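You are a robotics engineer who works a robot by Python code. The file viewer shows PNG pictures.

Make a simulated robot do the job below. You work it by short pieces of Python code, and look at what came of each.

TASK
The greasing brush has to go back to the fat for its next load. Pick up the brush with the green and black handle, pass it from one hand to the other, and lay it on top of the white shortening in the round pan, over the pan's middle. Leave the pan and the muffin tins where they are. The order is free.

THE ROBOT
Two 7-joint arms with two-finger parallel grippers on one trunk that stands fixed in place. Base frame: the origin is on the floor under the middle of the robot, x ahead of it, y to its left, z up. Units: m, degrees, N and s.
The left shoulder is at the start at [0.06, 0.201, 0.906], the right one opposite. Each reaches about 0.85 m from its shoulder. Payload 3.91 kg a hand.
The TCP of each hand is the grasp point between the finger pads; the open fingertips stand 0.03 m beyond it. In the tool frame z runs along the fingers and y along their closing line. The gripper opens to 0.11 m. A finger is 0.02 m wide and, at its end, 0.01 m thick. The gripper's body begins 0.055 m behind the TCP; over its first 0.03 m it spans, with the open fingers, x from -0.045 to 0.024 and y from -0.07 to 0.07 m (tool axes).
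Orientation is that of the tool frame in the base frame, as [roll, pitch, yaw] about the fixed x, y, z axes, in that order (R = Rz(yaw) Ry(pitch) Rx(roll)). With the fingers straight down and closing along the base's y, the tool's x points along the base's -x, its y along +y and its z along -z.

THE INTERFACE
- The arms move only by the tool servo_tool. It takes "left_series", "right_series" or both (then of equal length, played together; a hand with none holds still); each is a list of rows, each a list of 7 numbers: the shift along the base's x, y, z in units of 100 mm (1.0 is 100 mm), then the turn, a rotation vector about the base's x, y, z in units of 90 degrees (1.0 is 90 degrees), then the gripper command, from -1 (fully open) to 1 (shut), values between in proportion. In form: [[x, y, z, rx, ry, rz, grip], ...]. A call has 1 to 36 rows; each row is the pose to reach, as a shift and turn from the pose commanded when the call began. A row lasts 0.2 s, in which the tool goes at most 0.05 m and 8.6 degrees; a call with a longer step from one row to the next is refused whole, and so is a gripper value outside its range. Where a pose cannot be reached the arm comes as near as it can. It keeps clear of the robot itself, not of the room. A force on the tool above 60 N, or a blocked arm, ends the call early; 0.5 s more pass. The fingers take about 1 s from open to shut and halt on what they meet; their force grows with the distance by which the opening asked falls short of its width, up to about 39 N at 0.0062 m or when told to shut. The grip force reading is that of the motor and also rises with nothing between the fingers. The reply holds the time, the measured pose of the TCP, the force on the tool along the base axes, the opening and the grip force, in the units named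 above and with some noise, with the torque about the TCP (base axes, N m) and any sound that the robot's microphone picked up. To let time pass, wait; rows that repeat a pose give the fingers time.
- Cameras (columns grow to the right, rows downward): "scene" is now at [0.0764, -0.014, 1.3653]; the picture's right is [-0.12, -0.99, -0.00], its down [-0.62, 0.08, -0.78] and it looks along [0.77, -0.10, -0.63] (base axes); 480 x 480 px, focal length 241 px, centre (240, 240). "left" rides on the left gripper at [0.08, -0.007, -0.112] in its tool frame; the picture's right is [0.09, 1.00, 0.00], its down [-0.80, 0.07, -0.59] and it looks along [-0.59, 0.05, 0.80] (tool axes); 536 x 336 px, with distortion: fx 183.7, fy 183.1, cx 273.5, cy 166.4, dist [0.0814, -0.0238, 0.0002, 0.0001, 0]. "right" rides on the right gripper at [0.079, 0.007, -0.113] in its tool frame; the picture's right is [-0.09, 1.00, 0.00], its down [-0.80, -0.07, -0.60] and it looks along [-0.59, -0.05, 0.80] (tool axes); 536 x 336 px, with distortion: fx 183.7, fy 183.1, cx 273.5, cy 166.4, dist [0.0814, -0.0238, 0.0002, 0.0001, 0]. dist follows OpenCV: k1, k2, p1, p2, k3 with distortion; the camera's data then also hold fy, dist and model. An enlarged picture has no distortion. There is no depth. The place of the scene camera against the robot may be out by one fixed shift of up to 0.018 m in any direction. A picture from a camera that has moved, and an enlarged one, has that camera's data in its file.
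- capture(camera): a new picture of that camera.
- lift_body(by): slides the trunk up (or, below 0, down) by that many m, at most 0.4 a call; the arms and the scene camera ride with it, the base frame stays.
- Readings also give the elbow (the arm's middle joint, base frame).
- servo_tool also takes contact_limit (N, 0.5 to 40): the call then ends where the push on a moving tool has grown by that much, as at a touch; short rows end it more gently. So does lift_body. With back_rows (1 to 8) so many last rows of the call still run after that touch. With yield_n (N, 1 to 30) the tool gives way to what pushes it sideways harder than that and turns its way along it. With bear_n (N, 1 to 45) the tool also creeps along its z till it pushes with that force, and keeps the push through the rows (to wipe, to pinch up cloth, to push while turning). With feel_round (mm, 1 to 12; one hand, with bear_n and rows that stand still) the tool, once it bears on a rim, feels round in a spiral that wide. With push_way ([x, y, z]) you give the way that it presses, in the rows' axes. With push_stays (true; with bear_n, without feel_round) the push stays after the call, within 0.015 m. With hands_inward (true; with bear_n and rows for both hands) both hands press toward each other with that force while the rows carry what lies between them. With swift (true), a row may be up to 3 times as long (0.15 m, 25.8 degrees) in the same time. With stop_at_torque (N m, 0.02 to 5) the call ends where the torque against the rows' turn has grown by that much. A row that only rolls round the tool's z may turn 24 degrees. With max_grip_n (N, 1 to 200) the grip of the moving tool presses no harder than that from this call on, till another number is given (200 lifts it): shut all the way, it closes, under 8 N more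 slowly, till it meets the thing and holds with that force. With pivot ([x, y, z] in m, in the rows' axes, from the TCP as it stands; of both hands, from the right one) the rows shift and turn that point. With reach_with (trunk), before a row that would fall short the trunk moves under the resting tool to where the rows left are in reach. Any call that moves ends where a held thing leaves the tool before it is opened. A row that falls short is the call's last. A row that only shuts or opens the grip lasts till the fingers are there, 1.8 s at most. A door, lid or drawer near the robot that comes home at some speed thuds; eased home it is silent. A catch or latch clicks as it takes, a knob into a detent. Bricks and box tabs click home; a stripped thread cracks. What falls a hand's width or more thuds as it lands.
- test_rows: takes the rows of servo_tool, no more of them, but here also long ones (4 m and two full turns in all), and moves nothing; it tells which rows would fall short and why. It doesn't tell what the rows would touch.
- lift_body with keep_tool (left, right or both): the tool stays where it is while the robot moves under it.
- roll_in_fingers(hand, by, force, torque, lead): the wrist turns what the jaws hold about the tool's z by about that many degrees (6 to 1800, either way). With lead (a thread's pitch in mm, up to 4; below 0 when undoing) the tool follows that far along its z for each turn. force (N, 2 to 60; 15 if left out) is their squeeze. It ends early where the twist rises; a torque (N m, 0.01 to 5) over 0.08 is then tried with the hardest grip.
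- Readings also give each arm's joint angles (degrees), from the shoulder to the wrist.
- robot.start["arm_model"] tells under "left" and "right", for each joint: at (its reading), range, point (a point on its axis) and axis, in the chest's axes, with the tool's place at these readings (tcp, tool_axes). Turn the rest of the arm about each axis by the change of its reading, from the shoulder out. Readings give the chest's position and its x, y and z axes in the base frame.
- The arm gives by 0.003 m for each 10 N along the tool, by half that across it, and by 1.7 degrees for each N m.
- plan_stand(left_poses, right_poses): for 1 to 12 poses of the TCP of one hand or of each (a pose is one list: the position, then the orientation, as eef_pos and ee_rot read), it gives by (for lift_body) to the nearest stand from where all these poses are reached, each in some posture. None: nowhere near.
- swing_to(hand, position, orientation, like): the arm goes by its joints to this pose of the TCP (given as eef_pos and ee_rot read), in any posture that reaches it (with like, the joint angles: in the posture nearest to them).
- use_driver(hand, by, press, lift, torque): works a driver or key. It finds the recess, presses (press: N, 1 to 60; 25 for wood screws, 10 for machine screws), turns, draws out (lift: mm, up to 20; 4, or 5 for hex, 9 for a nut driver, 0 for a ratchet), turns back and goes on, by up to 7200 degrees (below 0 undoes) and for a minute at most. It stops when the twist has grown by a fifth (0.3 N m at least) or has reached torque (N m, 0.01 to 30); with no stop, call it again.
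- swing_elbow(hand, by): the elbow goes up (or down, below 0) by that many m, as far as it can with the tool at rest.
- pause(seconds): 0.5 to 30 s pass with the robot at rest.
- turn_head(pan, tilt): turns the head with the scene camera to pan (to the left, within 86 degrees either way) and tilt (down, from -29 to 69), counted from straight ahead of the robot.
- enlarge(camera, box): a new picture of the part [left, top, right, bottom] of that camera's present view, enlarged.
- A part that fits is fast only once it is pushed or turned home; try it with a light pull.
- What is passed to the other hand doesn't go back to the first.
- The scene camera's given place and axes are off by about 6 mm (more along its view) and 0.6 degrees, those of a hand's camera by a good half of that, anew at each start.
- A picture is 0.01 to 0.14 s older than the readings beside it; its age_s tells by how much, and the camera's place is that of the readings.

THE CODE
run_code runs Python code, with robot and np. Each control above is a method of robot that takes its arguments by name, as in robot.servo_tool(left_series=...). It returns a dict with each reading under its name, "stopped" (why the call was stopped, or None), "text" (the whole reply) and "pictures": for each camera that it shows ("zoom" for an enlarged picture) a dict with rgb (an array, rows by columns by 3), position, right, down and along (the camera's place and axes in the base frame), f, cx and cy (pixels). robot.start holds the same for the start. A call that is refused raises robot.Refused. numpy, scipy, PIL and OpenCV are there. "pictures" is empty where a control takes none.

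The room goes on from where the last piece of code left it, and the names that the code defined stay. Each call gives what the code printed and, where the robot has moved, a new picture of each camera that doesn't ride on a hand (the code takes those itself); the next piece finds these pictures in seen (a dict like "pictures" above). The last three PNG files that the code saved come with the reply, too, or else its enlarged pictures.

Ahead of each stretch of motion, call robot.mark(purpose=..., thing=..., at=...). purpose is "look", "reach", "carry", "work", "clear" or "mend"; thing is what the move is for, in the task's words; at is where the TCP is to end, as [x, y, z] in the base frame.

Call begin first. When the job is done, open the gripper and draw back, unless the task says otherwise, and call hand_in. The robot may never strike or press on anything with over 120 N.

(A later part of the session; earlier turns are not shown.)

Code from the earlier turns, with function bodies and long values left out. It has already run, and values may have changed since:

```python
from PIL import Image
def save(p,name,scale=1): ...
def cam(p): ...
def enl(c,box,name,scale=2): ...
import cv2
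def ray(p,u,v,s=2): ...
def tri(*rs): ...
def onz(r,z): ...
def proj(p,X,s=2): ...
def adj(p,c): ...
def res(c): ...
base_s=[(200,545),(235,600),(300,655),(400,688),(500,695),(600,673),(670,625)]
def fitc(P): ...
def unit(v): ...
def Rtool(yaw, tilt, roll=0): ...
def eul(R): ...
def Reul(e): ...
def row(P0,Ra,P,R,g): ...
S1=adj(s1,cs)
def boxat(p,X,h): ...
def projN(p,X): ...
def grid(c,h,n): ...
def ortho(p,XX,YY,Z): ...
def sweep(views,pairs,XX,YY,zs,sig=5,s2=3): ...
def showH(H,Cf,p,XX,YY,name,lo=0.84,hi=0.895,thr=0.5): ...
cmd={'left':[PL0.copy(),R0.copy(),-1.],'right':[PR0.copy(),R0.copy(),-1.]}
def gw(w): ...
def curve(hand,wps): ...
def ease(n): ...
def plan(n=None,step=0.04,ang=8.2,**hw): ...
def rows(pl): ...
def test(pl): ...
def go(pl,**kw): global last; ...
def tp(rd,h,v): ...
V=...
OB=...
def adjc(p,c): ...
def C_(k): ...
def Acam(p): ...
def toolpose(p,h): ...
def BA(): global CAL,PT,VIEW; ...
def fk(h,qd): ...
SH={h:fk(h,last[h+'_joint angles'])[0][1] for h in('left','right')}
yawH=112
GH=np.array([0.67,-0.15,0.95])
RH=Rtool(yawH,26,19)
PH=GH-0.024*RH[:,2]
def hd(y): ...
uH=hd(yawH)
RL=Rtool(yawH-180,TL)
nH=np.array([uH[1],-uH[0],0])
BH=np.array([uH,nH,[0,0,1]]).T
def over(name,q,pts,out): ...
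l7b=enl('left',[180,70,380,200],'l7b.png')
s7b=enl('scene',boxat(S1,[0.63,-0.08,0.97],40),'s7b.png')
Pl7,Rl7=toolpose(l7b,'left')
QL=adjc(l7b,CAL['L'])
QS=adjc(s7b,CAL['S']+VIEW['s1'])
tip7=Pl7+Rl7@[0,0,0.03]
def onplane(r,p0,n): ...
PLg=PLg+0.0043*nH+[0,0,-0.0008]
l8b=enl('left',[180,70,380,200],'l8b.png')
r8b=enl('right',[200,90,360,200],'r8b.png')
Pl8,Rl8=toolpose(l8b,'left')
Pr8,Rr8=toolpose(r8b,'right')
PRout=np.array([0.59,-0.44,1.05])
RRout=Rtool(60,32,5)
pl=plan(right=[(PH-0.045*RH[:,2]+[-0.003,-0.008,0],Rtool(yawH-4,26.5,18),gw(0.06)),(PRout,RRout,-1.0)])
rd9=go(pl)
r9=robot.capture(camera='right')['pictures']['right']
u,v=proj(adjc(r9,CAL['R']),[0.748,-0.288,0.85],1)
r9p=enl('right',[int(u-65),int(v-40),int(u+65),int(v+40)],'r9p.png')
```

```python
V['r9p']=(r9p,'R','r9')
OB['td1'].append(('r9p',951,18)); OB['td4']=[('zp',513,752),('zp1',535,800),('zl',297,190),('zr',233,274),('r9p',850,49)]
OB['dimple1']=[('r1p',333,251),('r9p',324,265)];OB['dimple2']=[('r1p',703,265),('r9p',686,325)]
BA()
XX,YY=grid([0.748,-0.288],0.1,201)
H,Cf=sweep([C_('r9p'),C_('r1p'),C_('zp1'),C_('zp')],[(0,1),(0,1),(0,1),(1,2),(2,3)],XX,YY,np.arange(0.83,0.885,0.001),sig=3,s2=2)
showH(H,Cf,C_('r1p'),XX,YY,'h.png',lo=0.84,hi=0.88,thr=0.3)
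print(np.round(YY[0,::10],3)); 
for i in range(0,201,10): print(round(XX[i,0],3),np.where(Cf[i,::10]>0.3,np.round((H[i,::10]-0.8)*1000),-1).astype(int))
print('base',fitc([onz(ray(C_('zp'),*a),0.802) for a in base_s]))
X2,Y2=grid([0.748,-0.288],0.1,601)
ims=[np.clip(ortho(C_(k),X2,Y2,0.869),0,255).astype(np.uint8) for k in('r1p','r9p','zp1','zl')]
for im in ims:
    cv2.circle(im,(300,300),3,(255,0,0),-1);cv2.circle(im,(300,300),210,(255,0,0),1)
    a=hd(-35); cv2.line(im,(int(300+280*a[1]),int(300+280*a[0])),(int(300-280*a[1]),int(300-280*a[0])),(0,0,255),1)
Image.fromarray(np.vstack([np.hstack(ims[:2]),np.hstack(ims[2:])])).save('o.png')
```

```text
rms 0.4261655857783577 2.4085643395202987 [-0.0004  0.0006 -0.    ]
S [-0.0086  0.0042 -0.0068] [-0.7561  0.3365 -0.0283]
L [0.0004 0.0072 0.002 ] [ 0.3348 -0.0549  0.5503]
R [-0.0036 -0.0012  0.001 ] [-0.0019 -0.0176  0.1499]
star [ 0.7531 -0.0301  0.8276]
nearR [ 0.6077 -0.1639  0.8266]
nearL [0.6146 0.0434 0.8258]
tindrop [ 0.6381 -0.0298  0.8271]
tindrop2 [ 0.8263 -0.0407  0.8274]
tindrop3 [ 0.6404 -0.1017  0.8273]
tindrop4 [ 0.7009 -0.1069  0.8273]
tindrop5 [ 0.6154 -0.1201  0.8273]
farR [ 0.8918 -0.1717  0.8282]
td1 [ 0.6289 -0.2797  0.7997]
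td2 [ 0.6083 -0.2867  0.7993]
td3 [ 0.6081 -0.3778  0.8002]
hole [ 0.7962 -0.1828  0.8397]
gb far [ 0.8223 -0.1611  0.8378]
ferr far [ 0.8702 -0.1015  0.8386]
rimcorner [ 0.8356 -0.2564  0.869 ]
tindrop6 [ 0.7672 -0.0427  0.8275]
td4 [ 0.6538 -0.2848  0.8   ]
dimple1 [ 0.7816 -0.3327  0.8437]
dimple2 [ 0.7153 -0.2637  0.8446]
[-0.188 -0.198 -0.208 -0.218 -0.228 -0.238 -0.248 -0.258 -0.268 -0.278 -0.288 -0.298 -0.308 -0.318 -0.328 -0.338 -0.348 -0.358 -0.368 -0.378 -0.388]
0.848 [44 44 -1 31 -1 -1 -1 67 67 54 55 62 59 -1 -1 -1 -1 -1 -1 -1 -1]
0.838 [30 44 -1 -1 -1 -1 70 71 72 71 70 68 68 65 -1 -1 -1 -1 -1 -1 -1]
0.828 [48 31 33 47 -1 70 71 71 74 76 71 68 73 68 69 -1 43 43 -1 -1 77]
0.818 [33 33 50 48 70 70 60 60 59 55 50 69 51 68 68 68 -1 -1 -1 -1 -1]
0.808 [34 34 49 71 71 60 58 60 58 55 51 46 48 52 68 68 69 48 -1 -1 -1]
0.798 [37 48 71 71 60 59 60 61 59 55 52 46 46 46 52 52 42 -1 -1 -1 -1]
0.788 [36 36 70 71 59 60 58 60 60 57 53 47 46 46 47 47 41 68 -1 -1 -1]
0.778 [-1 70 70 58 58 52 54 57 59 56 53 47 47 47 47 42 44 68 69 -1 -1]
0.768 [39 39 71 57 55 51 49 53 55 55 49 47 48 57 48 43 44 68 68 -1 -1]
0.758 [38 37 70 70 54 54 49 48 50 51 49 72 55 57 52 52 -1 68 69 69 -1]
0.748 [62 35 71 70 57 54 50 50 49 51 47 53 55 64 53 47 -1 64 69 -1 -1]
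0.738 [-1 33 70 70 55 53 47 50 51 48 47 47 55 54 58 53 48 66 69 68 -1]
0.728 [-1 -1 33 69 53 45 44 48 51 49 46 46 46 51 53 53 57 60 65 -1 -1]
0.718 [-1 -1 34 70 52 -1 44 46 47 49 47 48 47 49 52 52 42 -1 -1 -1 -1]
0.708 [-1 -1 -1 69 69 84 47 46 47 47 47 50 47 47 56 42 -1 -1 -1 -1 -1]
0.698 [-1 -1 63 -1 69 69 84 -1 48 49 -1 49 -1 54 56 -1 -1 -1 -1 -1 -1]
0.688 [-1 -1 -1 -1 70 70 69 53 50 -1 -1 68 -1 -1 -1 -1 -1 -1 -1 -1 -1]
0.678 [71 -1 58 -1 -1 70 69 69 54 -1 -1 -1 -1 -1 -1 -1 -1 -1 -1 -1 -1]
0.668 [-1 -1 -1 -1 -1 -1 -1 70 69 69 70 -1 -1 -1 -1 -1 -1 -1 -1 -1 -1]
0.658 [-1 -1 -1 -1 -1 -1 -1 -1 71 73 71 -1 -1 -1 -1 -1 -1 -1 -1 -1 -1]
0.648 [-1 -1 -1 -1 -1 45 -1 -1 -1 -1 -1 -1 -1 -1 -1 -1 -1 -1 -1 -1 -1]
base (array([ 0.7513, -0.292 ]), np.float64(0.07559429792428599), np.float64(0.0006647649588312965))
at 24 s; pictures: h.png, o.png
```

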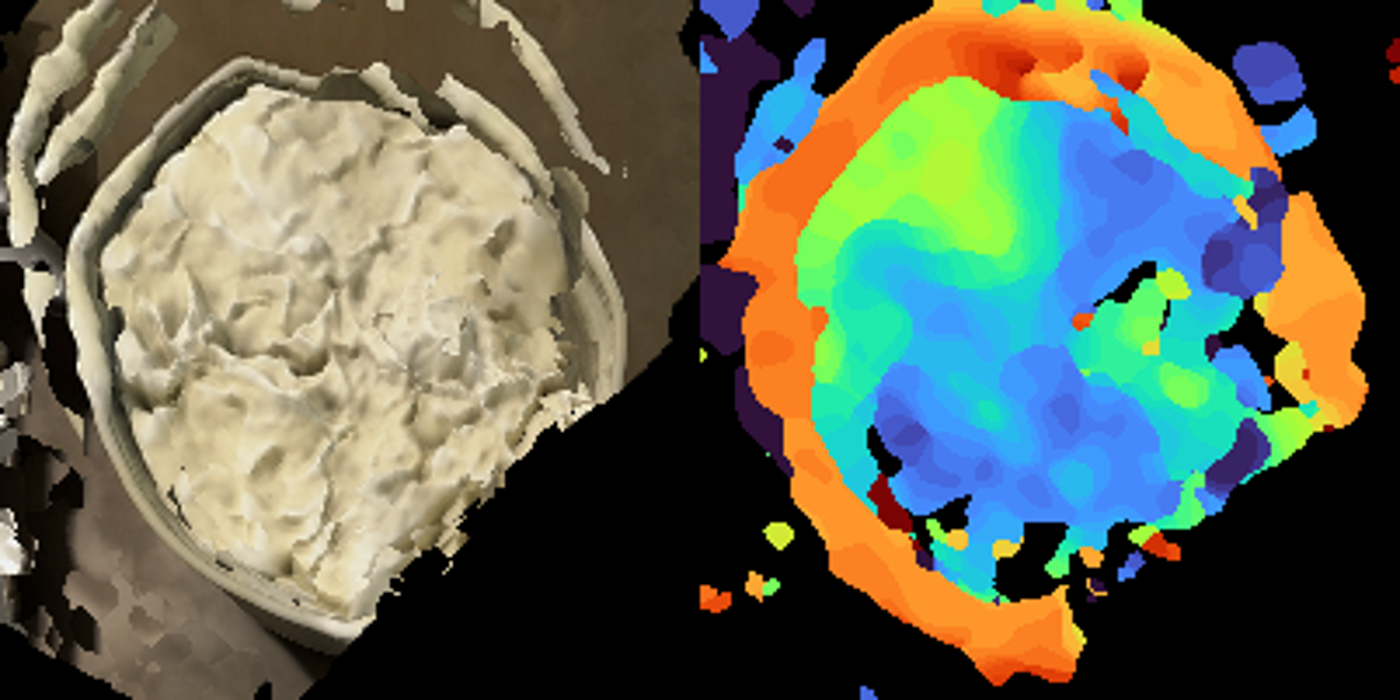

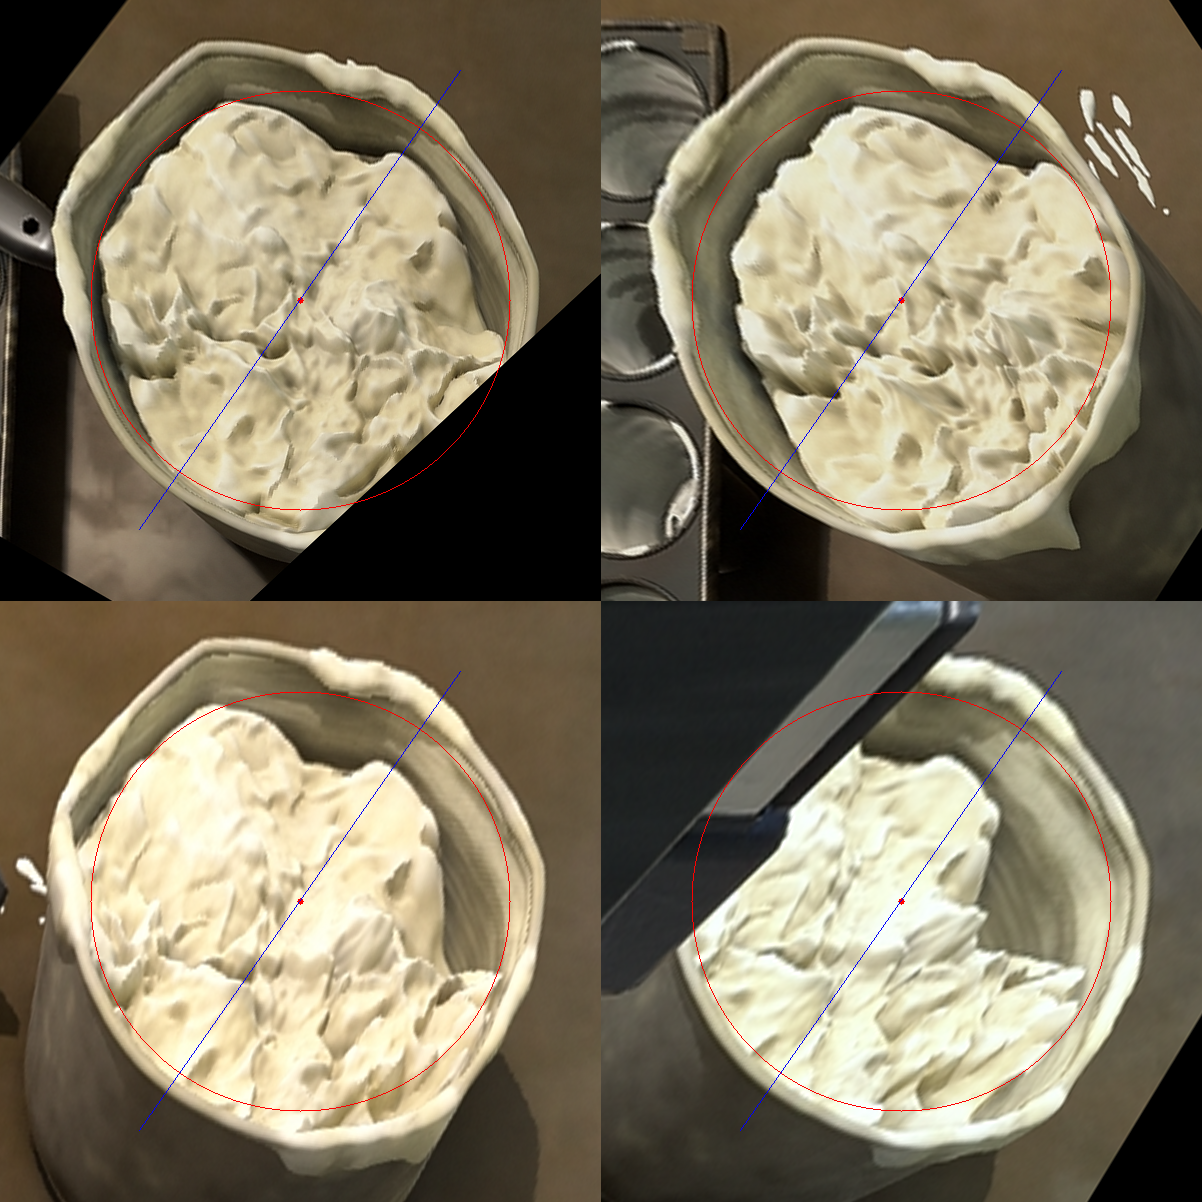

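```python
cmd['left'][0]=np.array(rd9['left_eef_pos'])
yawP=-35.4; dP=hd(yawP); RP=Rtool(yawP,61.3)
tipP=np.array([0.753,-0.291,0.868]); PP=tipP-0.03*RP[:,2]; Phov=PP+[0,0,0.033]
print('reach',np.linalg.norm(PP-0.205*RP[:,2]-SH['left']),np.linalg.norm(Phov-0.205*RP[:,2]-SH['left']))
bl=RL.T@(0.070*uH+[0,0,-0.009])+[0,0,0.03]; ht=RL.T@(-0.140*uH)+[0,0,0.03]
pl=plan(left=[(np.array([0.695,-0.195,0.95]),Rtool(-46,58),1.0),(Phov,RP,1.0)],step=0.034)
for P,R,g in pl['left']: print(P+R@bl,P+R@ht,P+R@[0.095,0,-0.115])
print(test({'left':pl['left']+[(PP,RP,1.),(PP-[0,0,0.008],RP,1.)]}))
robot.mark(purpose='carry',thing='brush with the green and black handle, to the white shortening in the round pan',at=[float(a) for a in PP])
rd10=go(pl)
r10p=enl('right',[200,65,340,153],'r10p.png')
s10b=enl('scene',boxat(S1,[0.74,-0.28,0.88],45),'s10b.png')
l10b=enl('left',[160,40,400,200],'l10b.png')
Pl10,Rl10=toolpose(l10b,'left');print(Pl10,eul(Rl10))
```

```text
reach 0.645434533555375 0.643547056399684
[ 0.6131 -0.0126  0.94  ] [ 0.6956 -0.2056  0.9502] [0.5727 0.0819 0.9643]
[ 0.6183 -0.0285  0.9389] [ 0.7085 -0.218   0.9516] [0.574  0.0645 0.962 ]
[ 0.6263 -0.0524  0.937 ] [ 0.7275 -0.2359  0.9534] [0.5763 0.0381 0.9583]
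[ 0.6371 -0.0843  0.9337] [ 0.7521 -0.2589  0.9549] [0.5799 0.0025 0.9526]
[ 0.648  -0.1159  0.9289] [ 0.7755 -0.281   0.9548] [ 0.5842 -0.0334  0.9455]
[ 0.659  -0.1471  0.9221] [ 0.7977 -0.3021  0.9524] [ 0.5892 -0.0692  0.9364]
[ 0.6701 -0.1777  0.9126] [ 0.8185 -0.3225  0.9472] [ 0.595  -0.1045  0.9248]
[ 0.6812 -0.2076  0.9007] [ 0.838  -0.3422  0.9393] [ 0.6014 -0.1392  0.9108]
[ 0.6896 -0.2298  0.8907] [ 0.8519 -0.3567  0.9323] [ 0.6066 -0.165   0.8993]
[ 0.6952 -0.2446  0.8837] [ 0.861  -0.3662  0.9273] [ 0.6103 -0.1823  0.8913]
[ 0.698  -0.2519  0.8802] [ 0.8655 -0.3709  0.9248] [ 0.6121 -0.1909  0.8873]
every row is in reach
left target [ 0.7316 -0.2758  0.9154] [180.   61.3 144.6] rows 11
t: 27.0
left_eef_pos: [0.7329, -0.2725, 0.9143]
left_ee_rot: [179.9, 60.9, 144.4]
left_wrist_force: [-0.8, 0.5, 1.0]
left_wrist_torque: [0.02, 0.0, 0.0]
left_width: 0.0376
left_grip_force: 19.1
left_joint angles: [-35.9, 94.1, -18.1, 19.7, 4.0, 16.9, -2.5]
left_elbow: [0.3352, 0.0059, 1.0803]
right_eef_pos: [0.5895, -0.4399, 1.0532]
right_ee_rot: [-174.3, 31.9, -117.1]
right_wrist_force: [-0.1, -1.0, 0.1]
right_wrist_torque: [0.0, 0.03, -0.02]
right_width: 0.1088
right_grip_force: 0.0
right_joint angles: [37.1, 38.7, 22.5, 48.1, -1.3, 79.3, -85.9]
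right_elbow: [0.2299, -0.4135, 1.2378]
left joints allow a turn about the tool's z of: [190.0, -190.0]
trunk travel left (down, up): [-0.48, 0.11]
chest position: [0.0032, -0.0012, 1.0335]
chest axes: [[1.0, 0.0, -0.0026], [0.0, 1.0, 0.0019], [0.0026, -0.0019, 1.0]]
head pan, tilt: [-7.2, 38.8]
[ 0.7324 -0.272   0.9155] [179.7358  60.9112 144.2359]
at 27 s; pictures: scene, r10p.png, s10b.png, l10b.png
```

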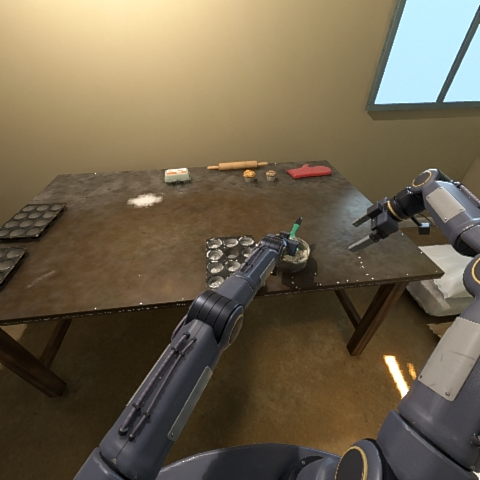

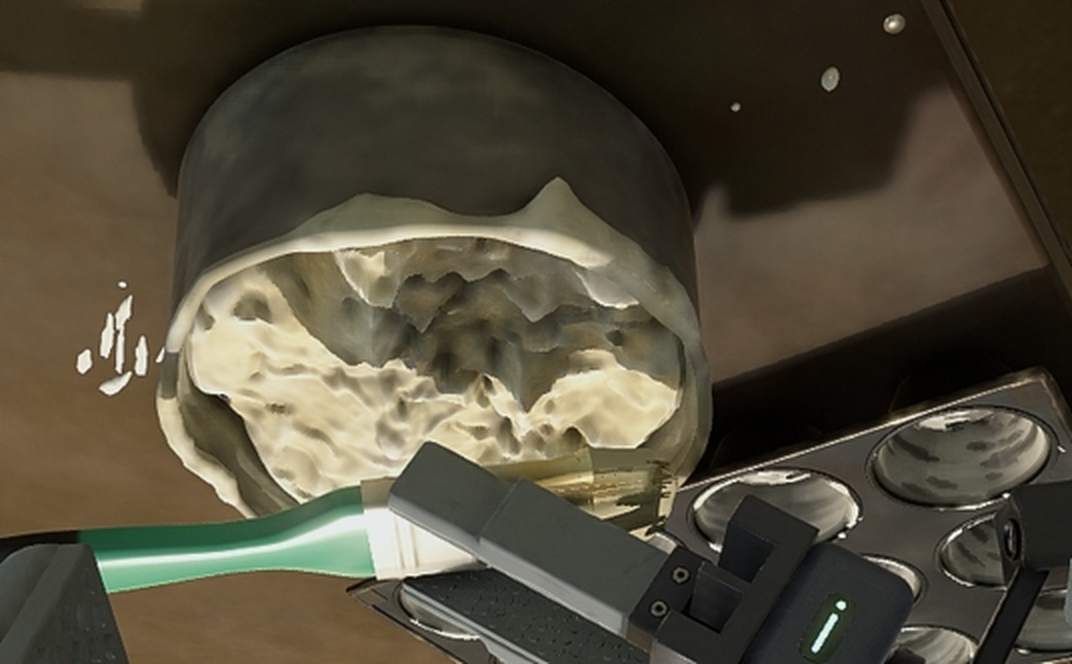

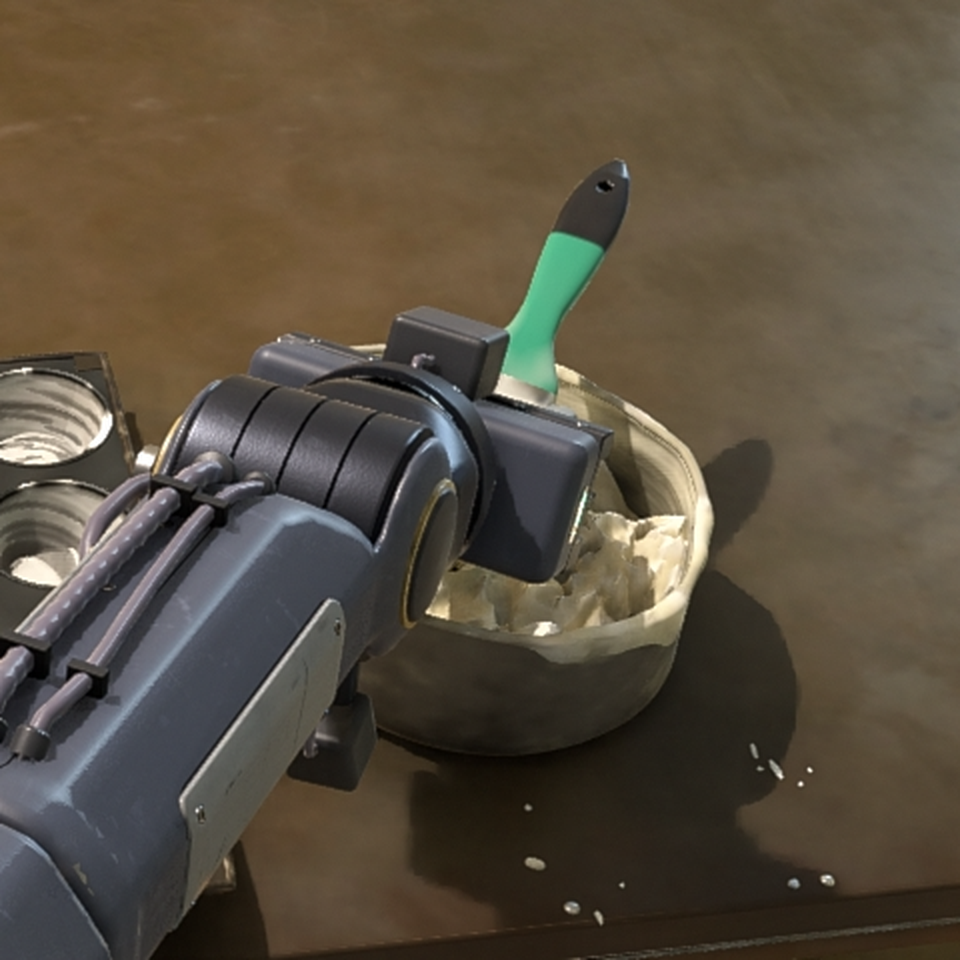

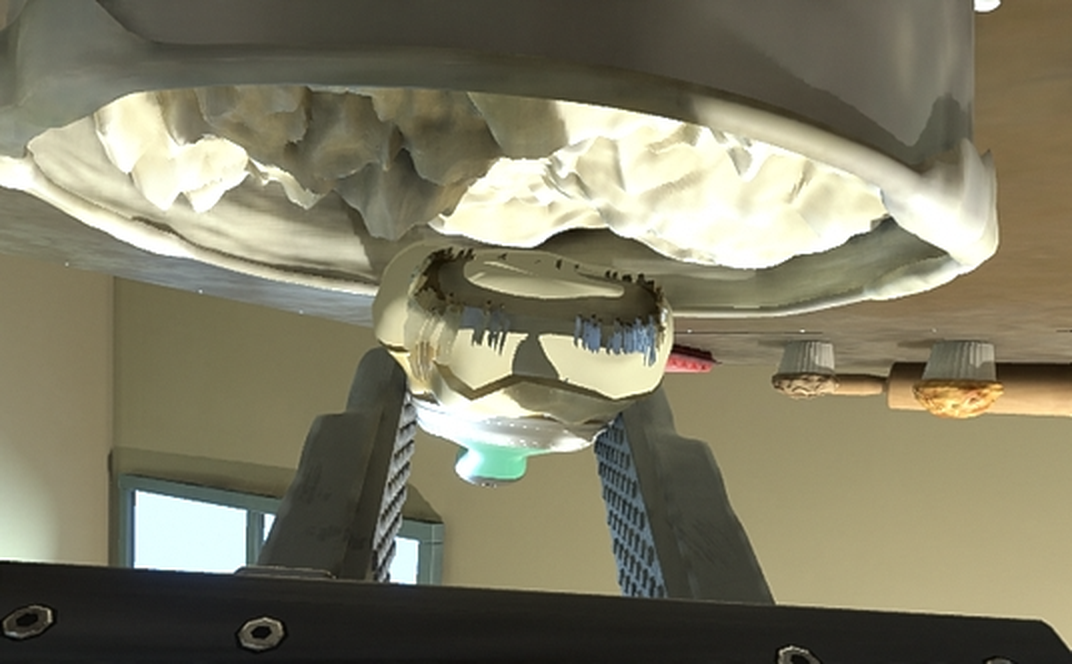

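```python
QR=adjc(r10p,CAL['R']+VIEW['r9']);QL=adjc(l10b,CAL['L']);QS=adjc(s10b,CAL['S']+VIEW['s1'])
print(proj(QR,PT['td1']),proj(QR,PT['td4']),proj(QS,PT['td1']))
PC=np.array([0.751,-0.289,0]); lP=hd(yawP+90); BP=np.array([dP,lP,[0,0,1]]).T
f=lambda X:BP.T@(X-PC)
Pn=np.array(rd10['left_eef_pos']);Rn=Reul(rd10['left_ee_rot'])
print('finger tip',f(Pn+0.03*Rn[:,2]),'bristle end',f(Pn+Rn@bl),'handle tip',f(Pn+Rn@ht))
print('handle tip seen',f(onz(ray(QS,621,161),(Pn+Rn@ht)[2])))
for lat,(u,v) in((-0.011,(666,463)),(0.003,(672,495)),(0.017,(664,528))): print('bristle end',f(onplane(ray(QR,u,v),PC+lat*lP,lP)))
for u,v in((425,443),(388,497)): print('finger corner',f(onplane(ray(QR,u,v),PC+(-0.021)*lP,lP)))
for u,v in((680,343),(693,375),(698,410),(694,440),(682,470)): print('rim inner',f(onz(ray(QR,u,v),0.869)))
for u,v in((678,375),(682,400),(672,420),(640,446)): print('fat edge',f(onz(ray(QR,u,v),0.851)))
for px in((125,410),(150,445),(180,473),(210,495),(240,512)): print('rim inner ortho',f(np.array([0.748+(300-px[1])/3000,-0.288+(300-px[0])/3000,0.869])))
```

```text
[829.4179  78.9798] [735.8126 107.6609] [533.9236 862.8146]
finger tip [0.0019 0.0029 0.8997] bristle end [-0.0657  0.0031  0.8794] handle tip [0.14   0.0026 0.9226]
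handle tip seen [0.1463 0.0029 0.9226]
bristle end [-0.0672 -0.011   0.8851]
bristle end [-0.0701  0.003   0.8864]
bristle end [-0.069   0.017   0.8889]
finger corner [-0.0019 -0.021   0.8885]
finger corner [ 0.0066 -0.021   0.9056]
rim inner [-0.068  -0.0418  0.869 ]
rim inner [-0.0728 -0.0287  0.869 ]
rim inner [-0.0757 -0.0133  0.869 ]
rim inner [-0.0761  0.0011  0.869 ]
rim inner [-0.0741  0.0167  0.869 ]
fat edge [-0.0709 -0.0045  0.851 ]
fat edge [-0.0732  0.0073  0.851 ]
fat edge [-0.0711  0.0174  0.851 ]
fat edge [-0.0624  0.0317  0.851 ]
rim inner ortho [-0.0667  0.0254  0.869 ]
rim inner ortho [-0.0714  0.0118  0.869 ]
rim inner ortho [-0.0732 -0.0017  0.869 ]
rim inner ortho [-0.0734 -0.0141  0.869 ]
rim inner ortho [-0.0722 -0.0256  0.869 ]
at 27 s; pictures: none, as the robot has not moved
```

```python
cmd['left'][0]=np.array(rd10['left_eef_pos'])
P0=cmd['left'][0].copy(); RP2=Rtool(yawP,61.6)
sh=-0.004*lP+0.001*dP
L=[(P0+sh*a+[0,0,-dz],RP2,1.0) for a,dz in((0.6,0.003),(1,0.009),(1,0.016),(1,0.022),(1,0.026),(1,0.029),(1,0.031),(1,0.033),(1,0.035),(1,0.037))]
print(np.linalg.norm(L[-1][0]-0.205*RP2[:,2]-SH['left']),test({'left':L}))
robot.mark(purpose='carry',thing='brush with the green and black handle, onto the white shortening in the round pan',at=[float(a) for a in L[-3][0]])
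rd11=go({'left':L},contact_limit=2.5)
r11p=enl('right',[200,65,340,153],'r11p.png')
s11b=enl('scene',boxat(S1,[0.74,-0.28,0.88],45),'s11b.png')
l11b=enl('left',[160,40,400,200],'l11b.png')
Pn=np.array(rd11['left_eef_pos']);Rn=Reul(rd11['left_ee_rot'])
print(rd11['stopped'],'finger tip',f(Pn+0.03*Rn[:,2]),'bristle end',f(Pn+Rn@bl),'handle tip',f(Pn+Rn@ht))
```

```text
0.645665911929629 every row is in reach
left target [ 0.7314 -0.2763  0.8773] [180.   61.6 144.6] rows 10
t: 29.4
left_eef_pos: [0.7302, -0.2784, 0.8788]
left_ee_rot: [-179.9, 61.5, 144.6]
left_wrist_force: [0.7, -0.6, 1.0]
left_wrist_torque: [0.07, 0.01, 0.02]
left_width: 0.0376
left_grip_force: 19.0
left_joint angles: [-34.9, 98.9, -18.7, 16.3, 3.8, 14.7, -1.5]
left_elbow: [0.3322, 0.0026, 1.0486]
right_eef_pos: [0.5894, -0.44, 1.0533]
right_ee_rot: [-174.3, 31.9, -117.1]
right_wrist_force: [0.5, -0.6, 1.1]
right_wrist_torque: [0.02, -0.01, -0.03]
right_width: 0.1088
right_grip_force: 0.1
right_joint angles: [37.1, 38.6, 22.5, 48.1, -1.3, 79.3, -85.9]
right_elbow: [0.2299, -0.4135, 1.2378]
left joints allow a turn about the tool's z of: [180.0, -190.0]
trunk travel left (down, up): [-0.48, 0.11]
chest position: [0.0031, -0.0012, 1.0336]
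chest axes: [[1.0, 0.0, -0.0025], [0.0, 1.0, 0.0019], [0.0025, -0.0019, 1.0]]
head pan, tilt: [-7.2, 38.8]
None finger tip [ 0.0033 -0.0035  0.8645] bristle end [-0.0641 -0.0034  0.8435] handle tip [ 0.1411 -0.0037  0.8888]
at 30 s; pictures: scene, r11p.png, s11b.png, l11b.png
```

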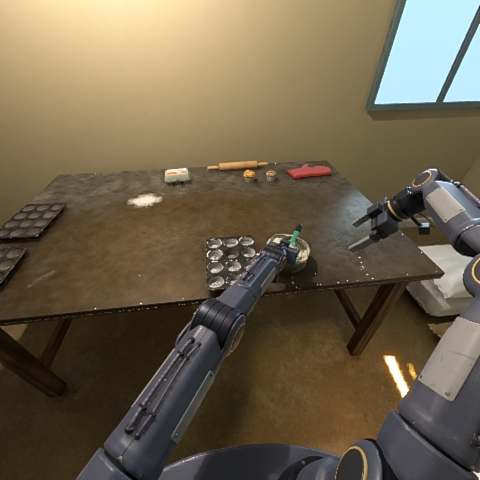

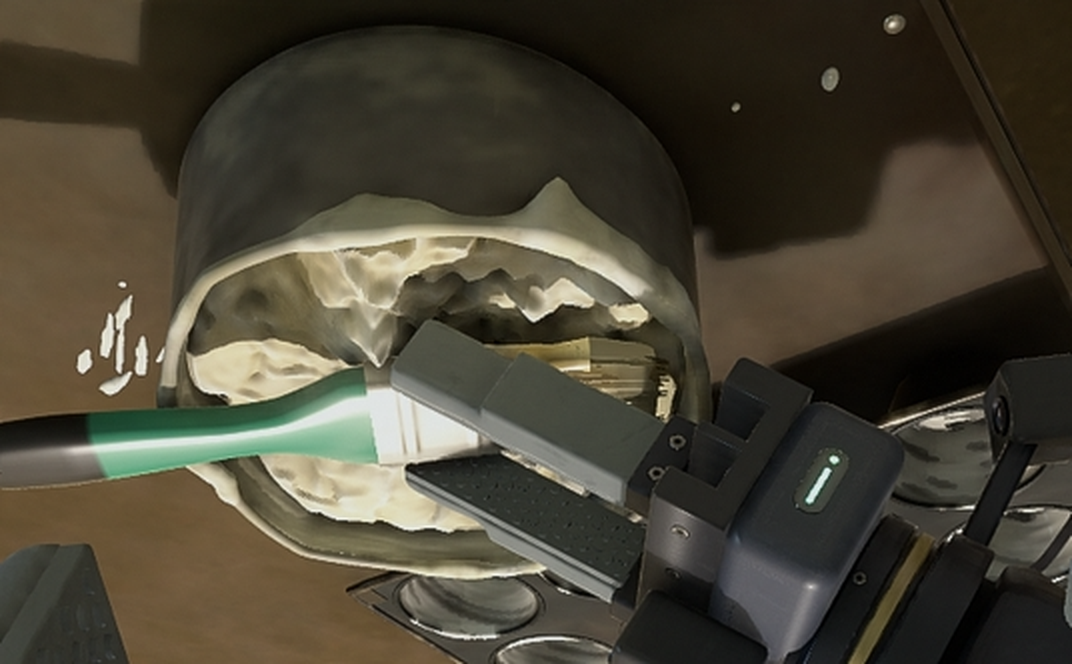

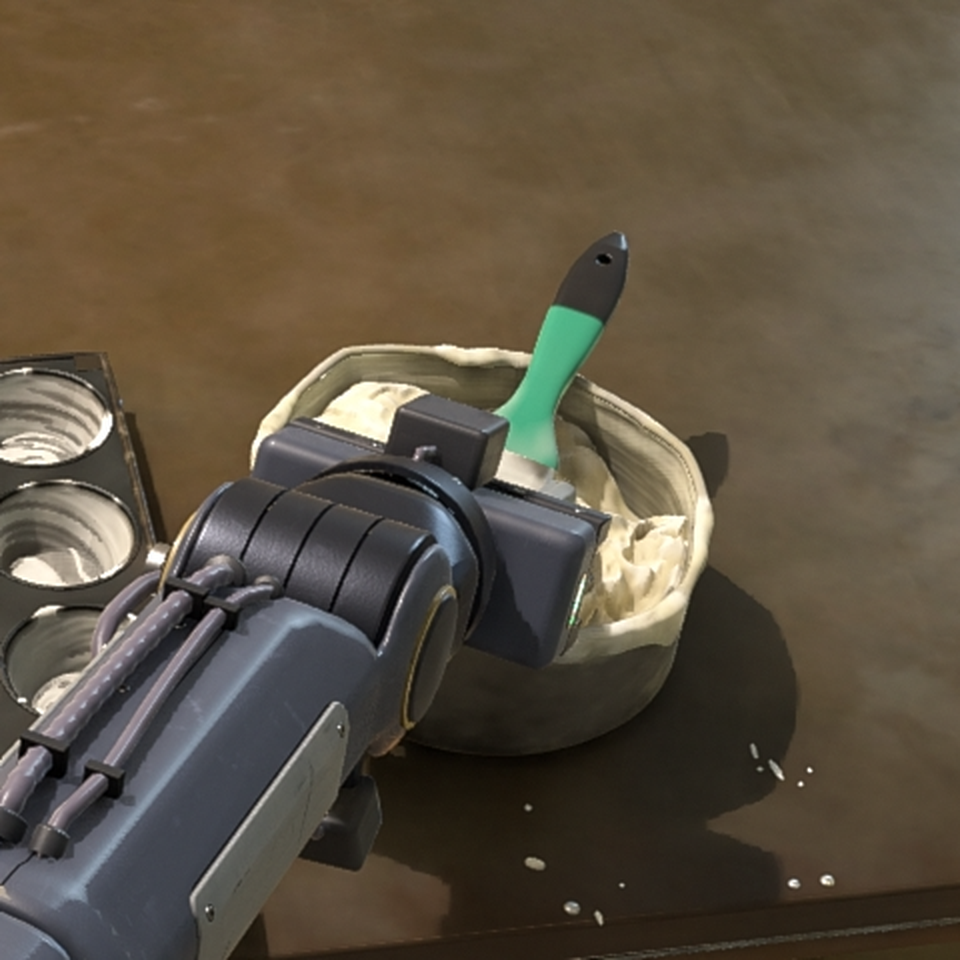

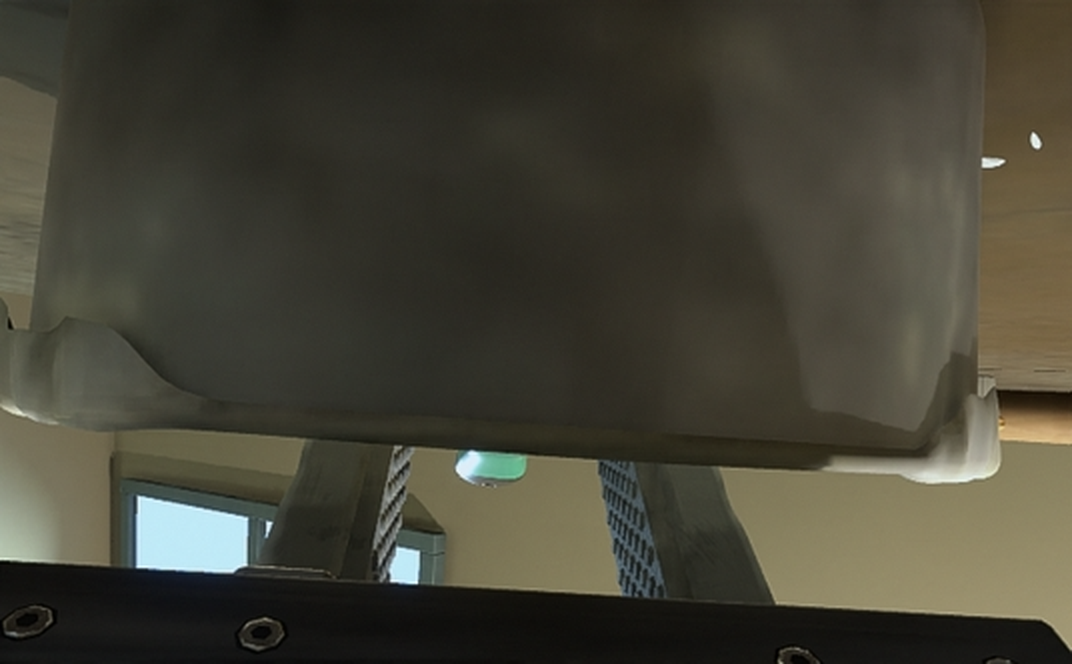

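```python
Pd=cmd['left'][0].copy()
PLout=np.array([0.57,-0.02,1.04]); RLout=Rtool(-30,42)
robot.mark(purpose='clear',thing='brush with the green and black handle, lying on the shortening',at=[float(a) for a in PLout])
cmd['left'][2]=gw(0.052)
pl=plan(left=[(Pd+[0,0,0.025]-0.004*dP,Rtool(yawP,61),gw(0.053)),(Pd+[0,0,0.075]-0.04*dP,Rtool(yawP,57),gw(0.07)),(PLout,RLout,-1.0)],step=0.038)
pl['left']=[(Pd,RP2,gw(0.052))]+pl['left']
for P,R,g in pl['left']: print(f(P+R@[0.01,0,0.03]),f(P+R@[0.024,0,-0.055]),round(g,2))
t=test(pl);print(t)
assert 'every row' in t
rd12=go(pl)
r12p=enl('right',[180,65,330,160],'r12p.png')
s12b=enl('scene',boxat(S1,[0.76,-0.29,0.86],45),'s12b.png')
l12=robot.capture(camera='left')['pictures']['left']
u,v=proj(adjc(l12,CAL['L']),[0.76,-0.295,0.86],1); print(u,v)
l12b=enl('left',[int(u-65),int(v-40),int(u+65),int(v+40)],'l12b.png')
```

```text
[-0.0017 -0.001   0.8542] [-0.0831 -0.001   0.8823] 0.05
[-0.0026 -0.001   0.8626] [-0.084  -0.001   0.8909] 0.05
[-0.0058 -0.001   0.8788] [-0.087  -0.001   0.9077] 0.04
[-0.0172 -0.0015  0.9006] [-0.0977 -0.0015  0.9314] -0.06
[-0.0409 -0.0012  0.9253] [-0.12   -0.0012  0.9595] -0.26
[-0.0676  0.0025  0.9456] [-0.1452  0.0023  0.9831] -0.38
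[-0.0953  0.01    0.962 ] [-0.1714  0.0094  1.0025] -0.5
[-0.1239  0.0208  0.9752] [-0.1985  0.0195  1.0182] -0.61
[-0.1532  0.0343  0.9855] [-0.2264  0.0323  1.0309] -0.71
[-0.1832  0.05    0.9936] [-0.255   0.0472  1.0411] -0.81
[-0.2136  0.0675  0.9998] [-0.284   0.0637  1.0493] -0.88
[-0.2443  0.0863  1.0048] [-0.3134  0.0815  1.056 ] -0.95
[-0.2675  0.1008  1.008 ] [-0.3356  0.0953  1.0606] -0.98
[-0.283   0.1107  1.01  ] [-0.3504  0.1046  1.0634] -0.99
[-0.2908  0.1156  1.011 ] [-0.3578  0.1093  1.0648] -1.0
every row is in reach
left target [ 0.57 -0.02  1.04] [180.  42. 150.] rows 15
t: 33.7
left_eef_pos: [0.5672, -0.0204, 1.0413]
left_ee_rot: [-179.9, 42.2, 149.9]
left_wrist_force: [-1.0, -0.2, 0.6]
left_wrist_torque: [0.01, 0.01, -0.01]
left_width: 0.1093
left_grip_force: 0.0
left_joint angles: [-42.3, 34.6, -21.6, 93.6, -1.1, 19.9, -7.8]
left_elbow: [0.2035, 0.1735, 1.3421]
right_eef_pos: [0.5895, -0.4399, 1.0531]
right_ee_rot: [-174.3, 31.9, -117.1]
right_wrist_force: [0.8, 0.0, -0.2]
right_wrist_torque: [-0.01, -0.04, 0.0]
right_width: 0.1088
right_grip_force: 0.0
right_joint angles: [37.1, 38.9, 22.5, 47.9, -1.3, 79.4, -86.0]
right_elbow: [0.2264, -0.4111, 1.2369]
left joints allow a turn about the tool's z of: [210.0, -230.0]
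trunk travel left (down, up): [-0.48, 0.11]
chest position: [0.0018, -0.0007, 1.0345]
chest axes: [[1.0, 0.0, -0.0021], [0.0, 1.0, 0.0012], [0.0021, -0.0012, 1.0]]
head pan, tilt: [-7.2, 38.8]
213.02228756749875 113.56593802512779
at 34 s; pictures: scene, r12p.png, s12b.png, l12b.png
```

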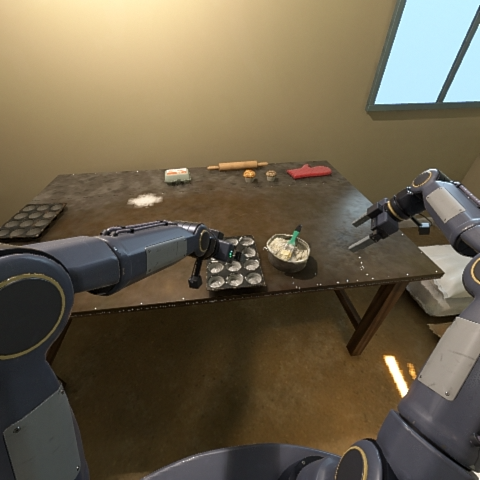

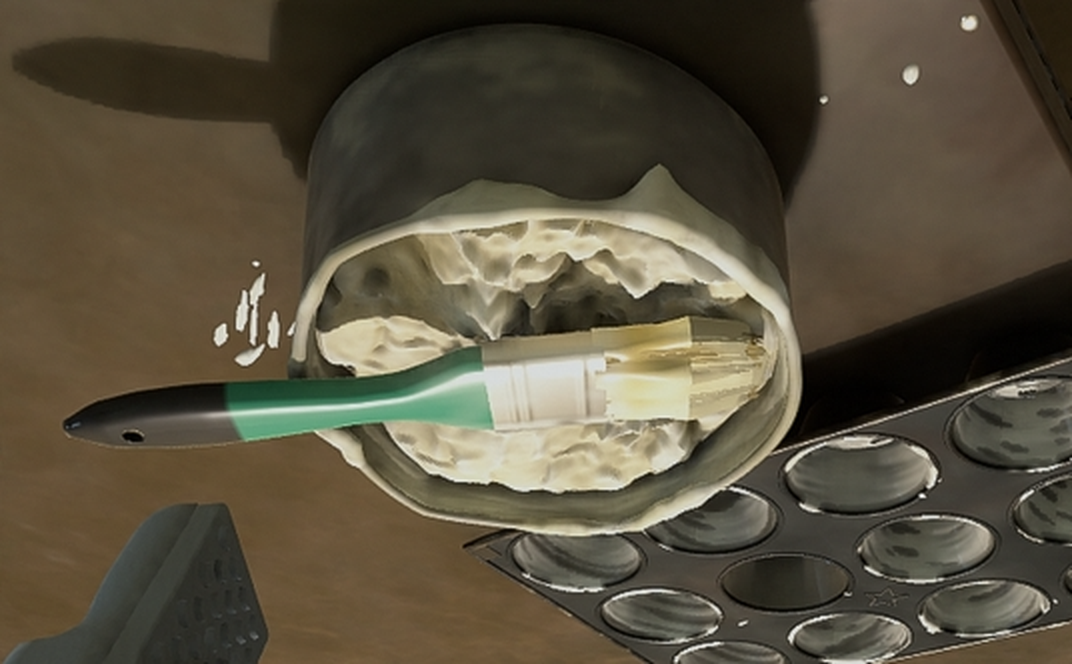

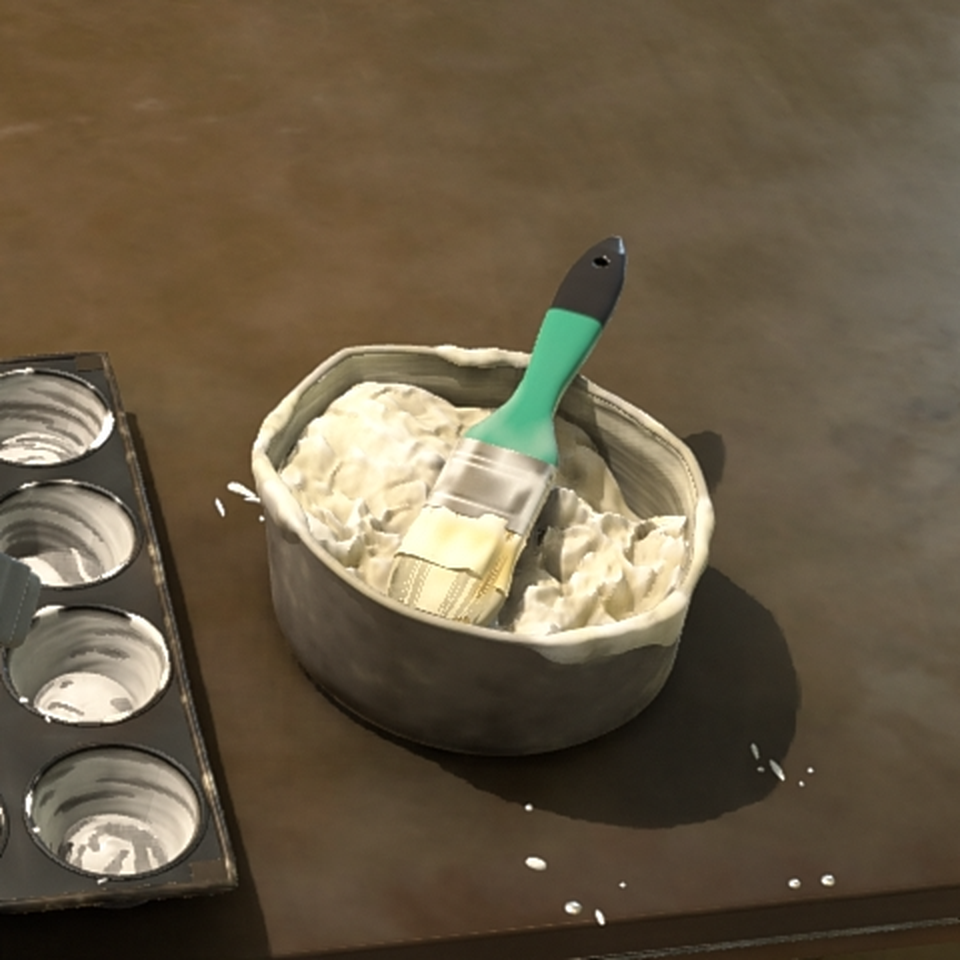

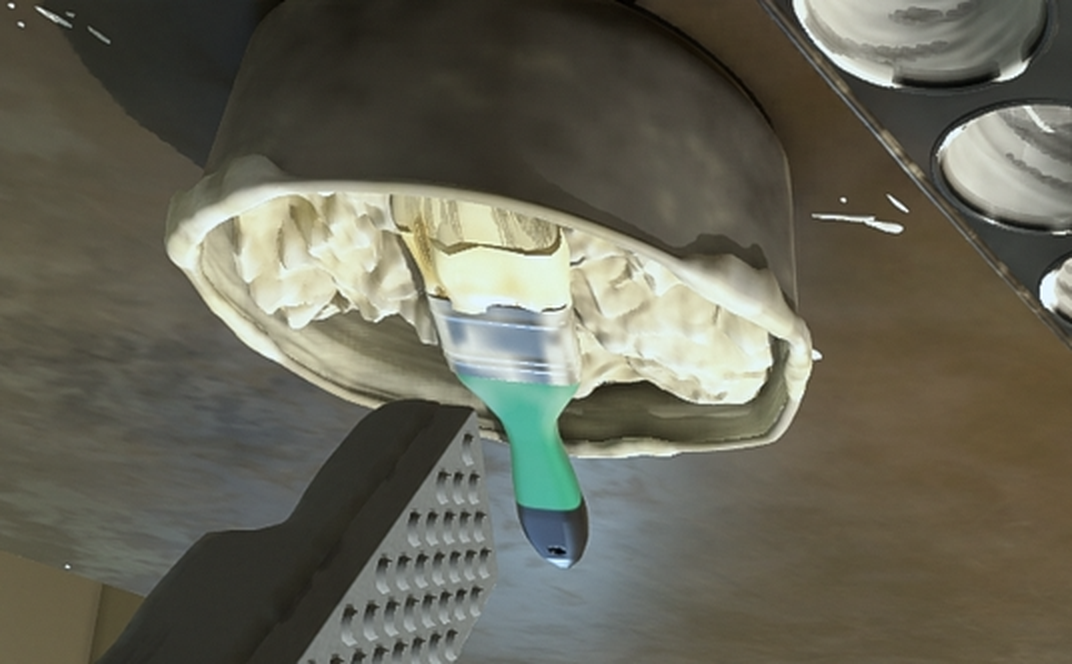

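```python
QR=adjc(r12p,CAL['R']+VIEW['r9']);QL=adjc(l12b,CAL['L']);QS=adjc(s12b,CAL['S']+VIEW['s1'])
T,e=tri(ray(QR,65,427),ray(QS,618,238),ray(QL,567,566));print('handle tip',f(T),e)
F,e=tri(ray(QR,488,395),ray(QS,508,450),ray(QL,522,382));print('ferrule front',f(F),e)
E=onplane(ray(QR,769,360),PC+f(F)[1]*lP,lP);print('bristle end',f(E),'mid',f((E+T)/2))
print('pan corner shift',onz(ray(QS,346,350),PT['rimcorner'][2])-PT['rimcorner'])
print('tin shift',onz(ray(QS,236,884),PT['nearR'][2])-PT['nearR'],onz(ray(QS,106,353),PT['farR'][2])-PT['farR'])
```

```text
handle tip [ 0.1421 -0.0022  0.8888] [0.0006, 0.0009, 0.0004]
ferrule front [ 0.0164 -0.0014  0.8722] [0.0017, 0.0005, 0.0012]
bristle end [-0.0708 -0.0014  0.8535] mid [ 0.0357 -0.0018  0.8711]
pan corner shift [-0.0014  0.0005  0.    ]
tin shift [ 0.0034 -0.0038  0.    ] [ 0.0027 -0.0008  0.    ]
at 34 s; pictures: none, as the robot has not moved
```

Request:
hand_in()

```text
Handed in.
```

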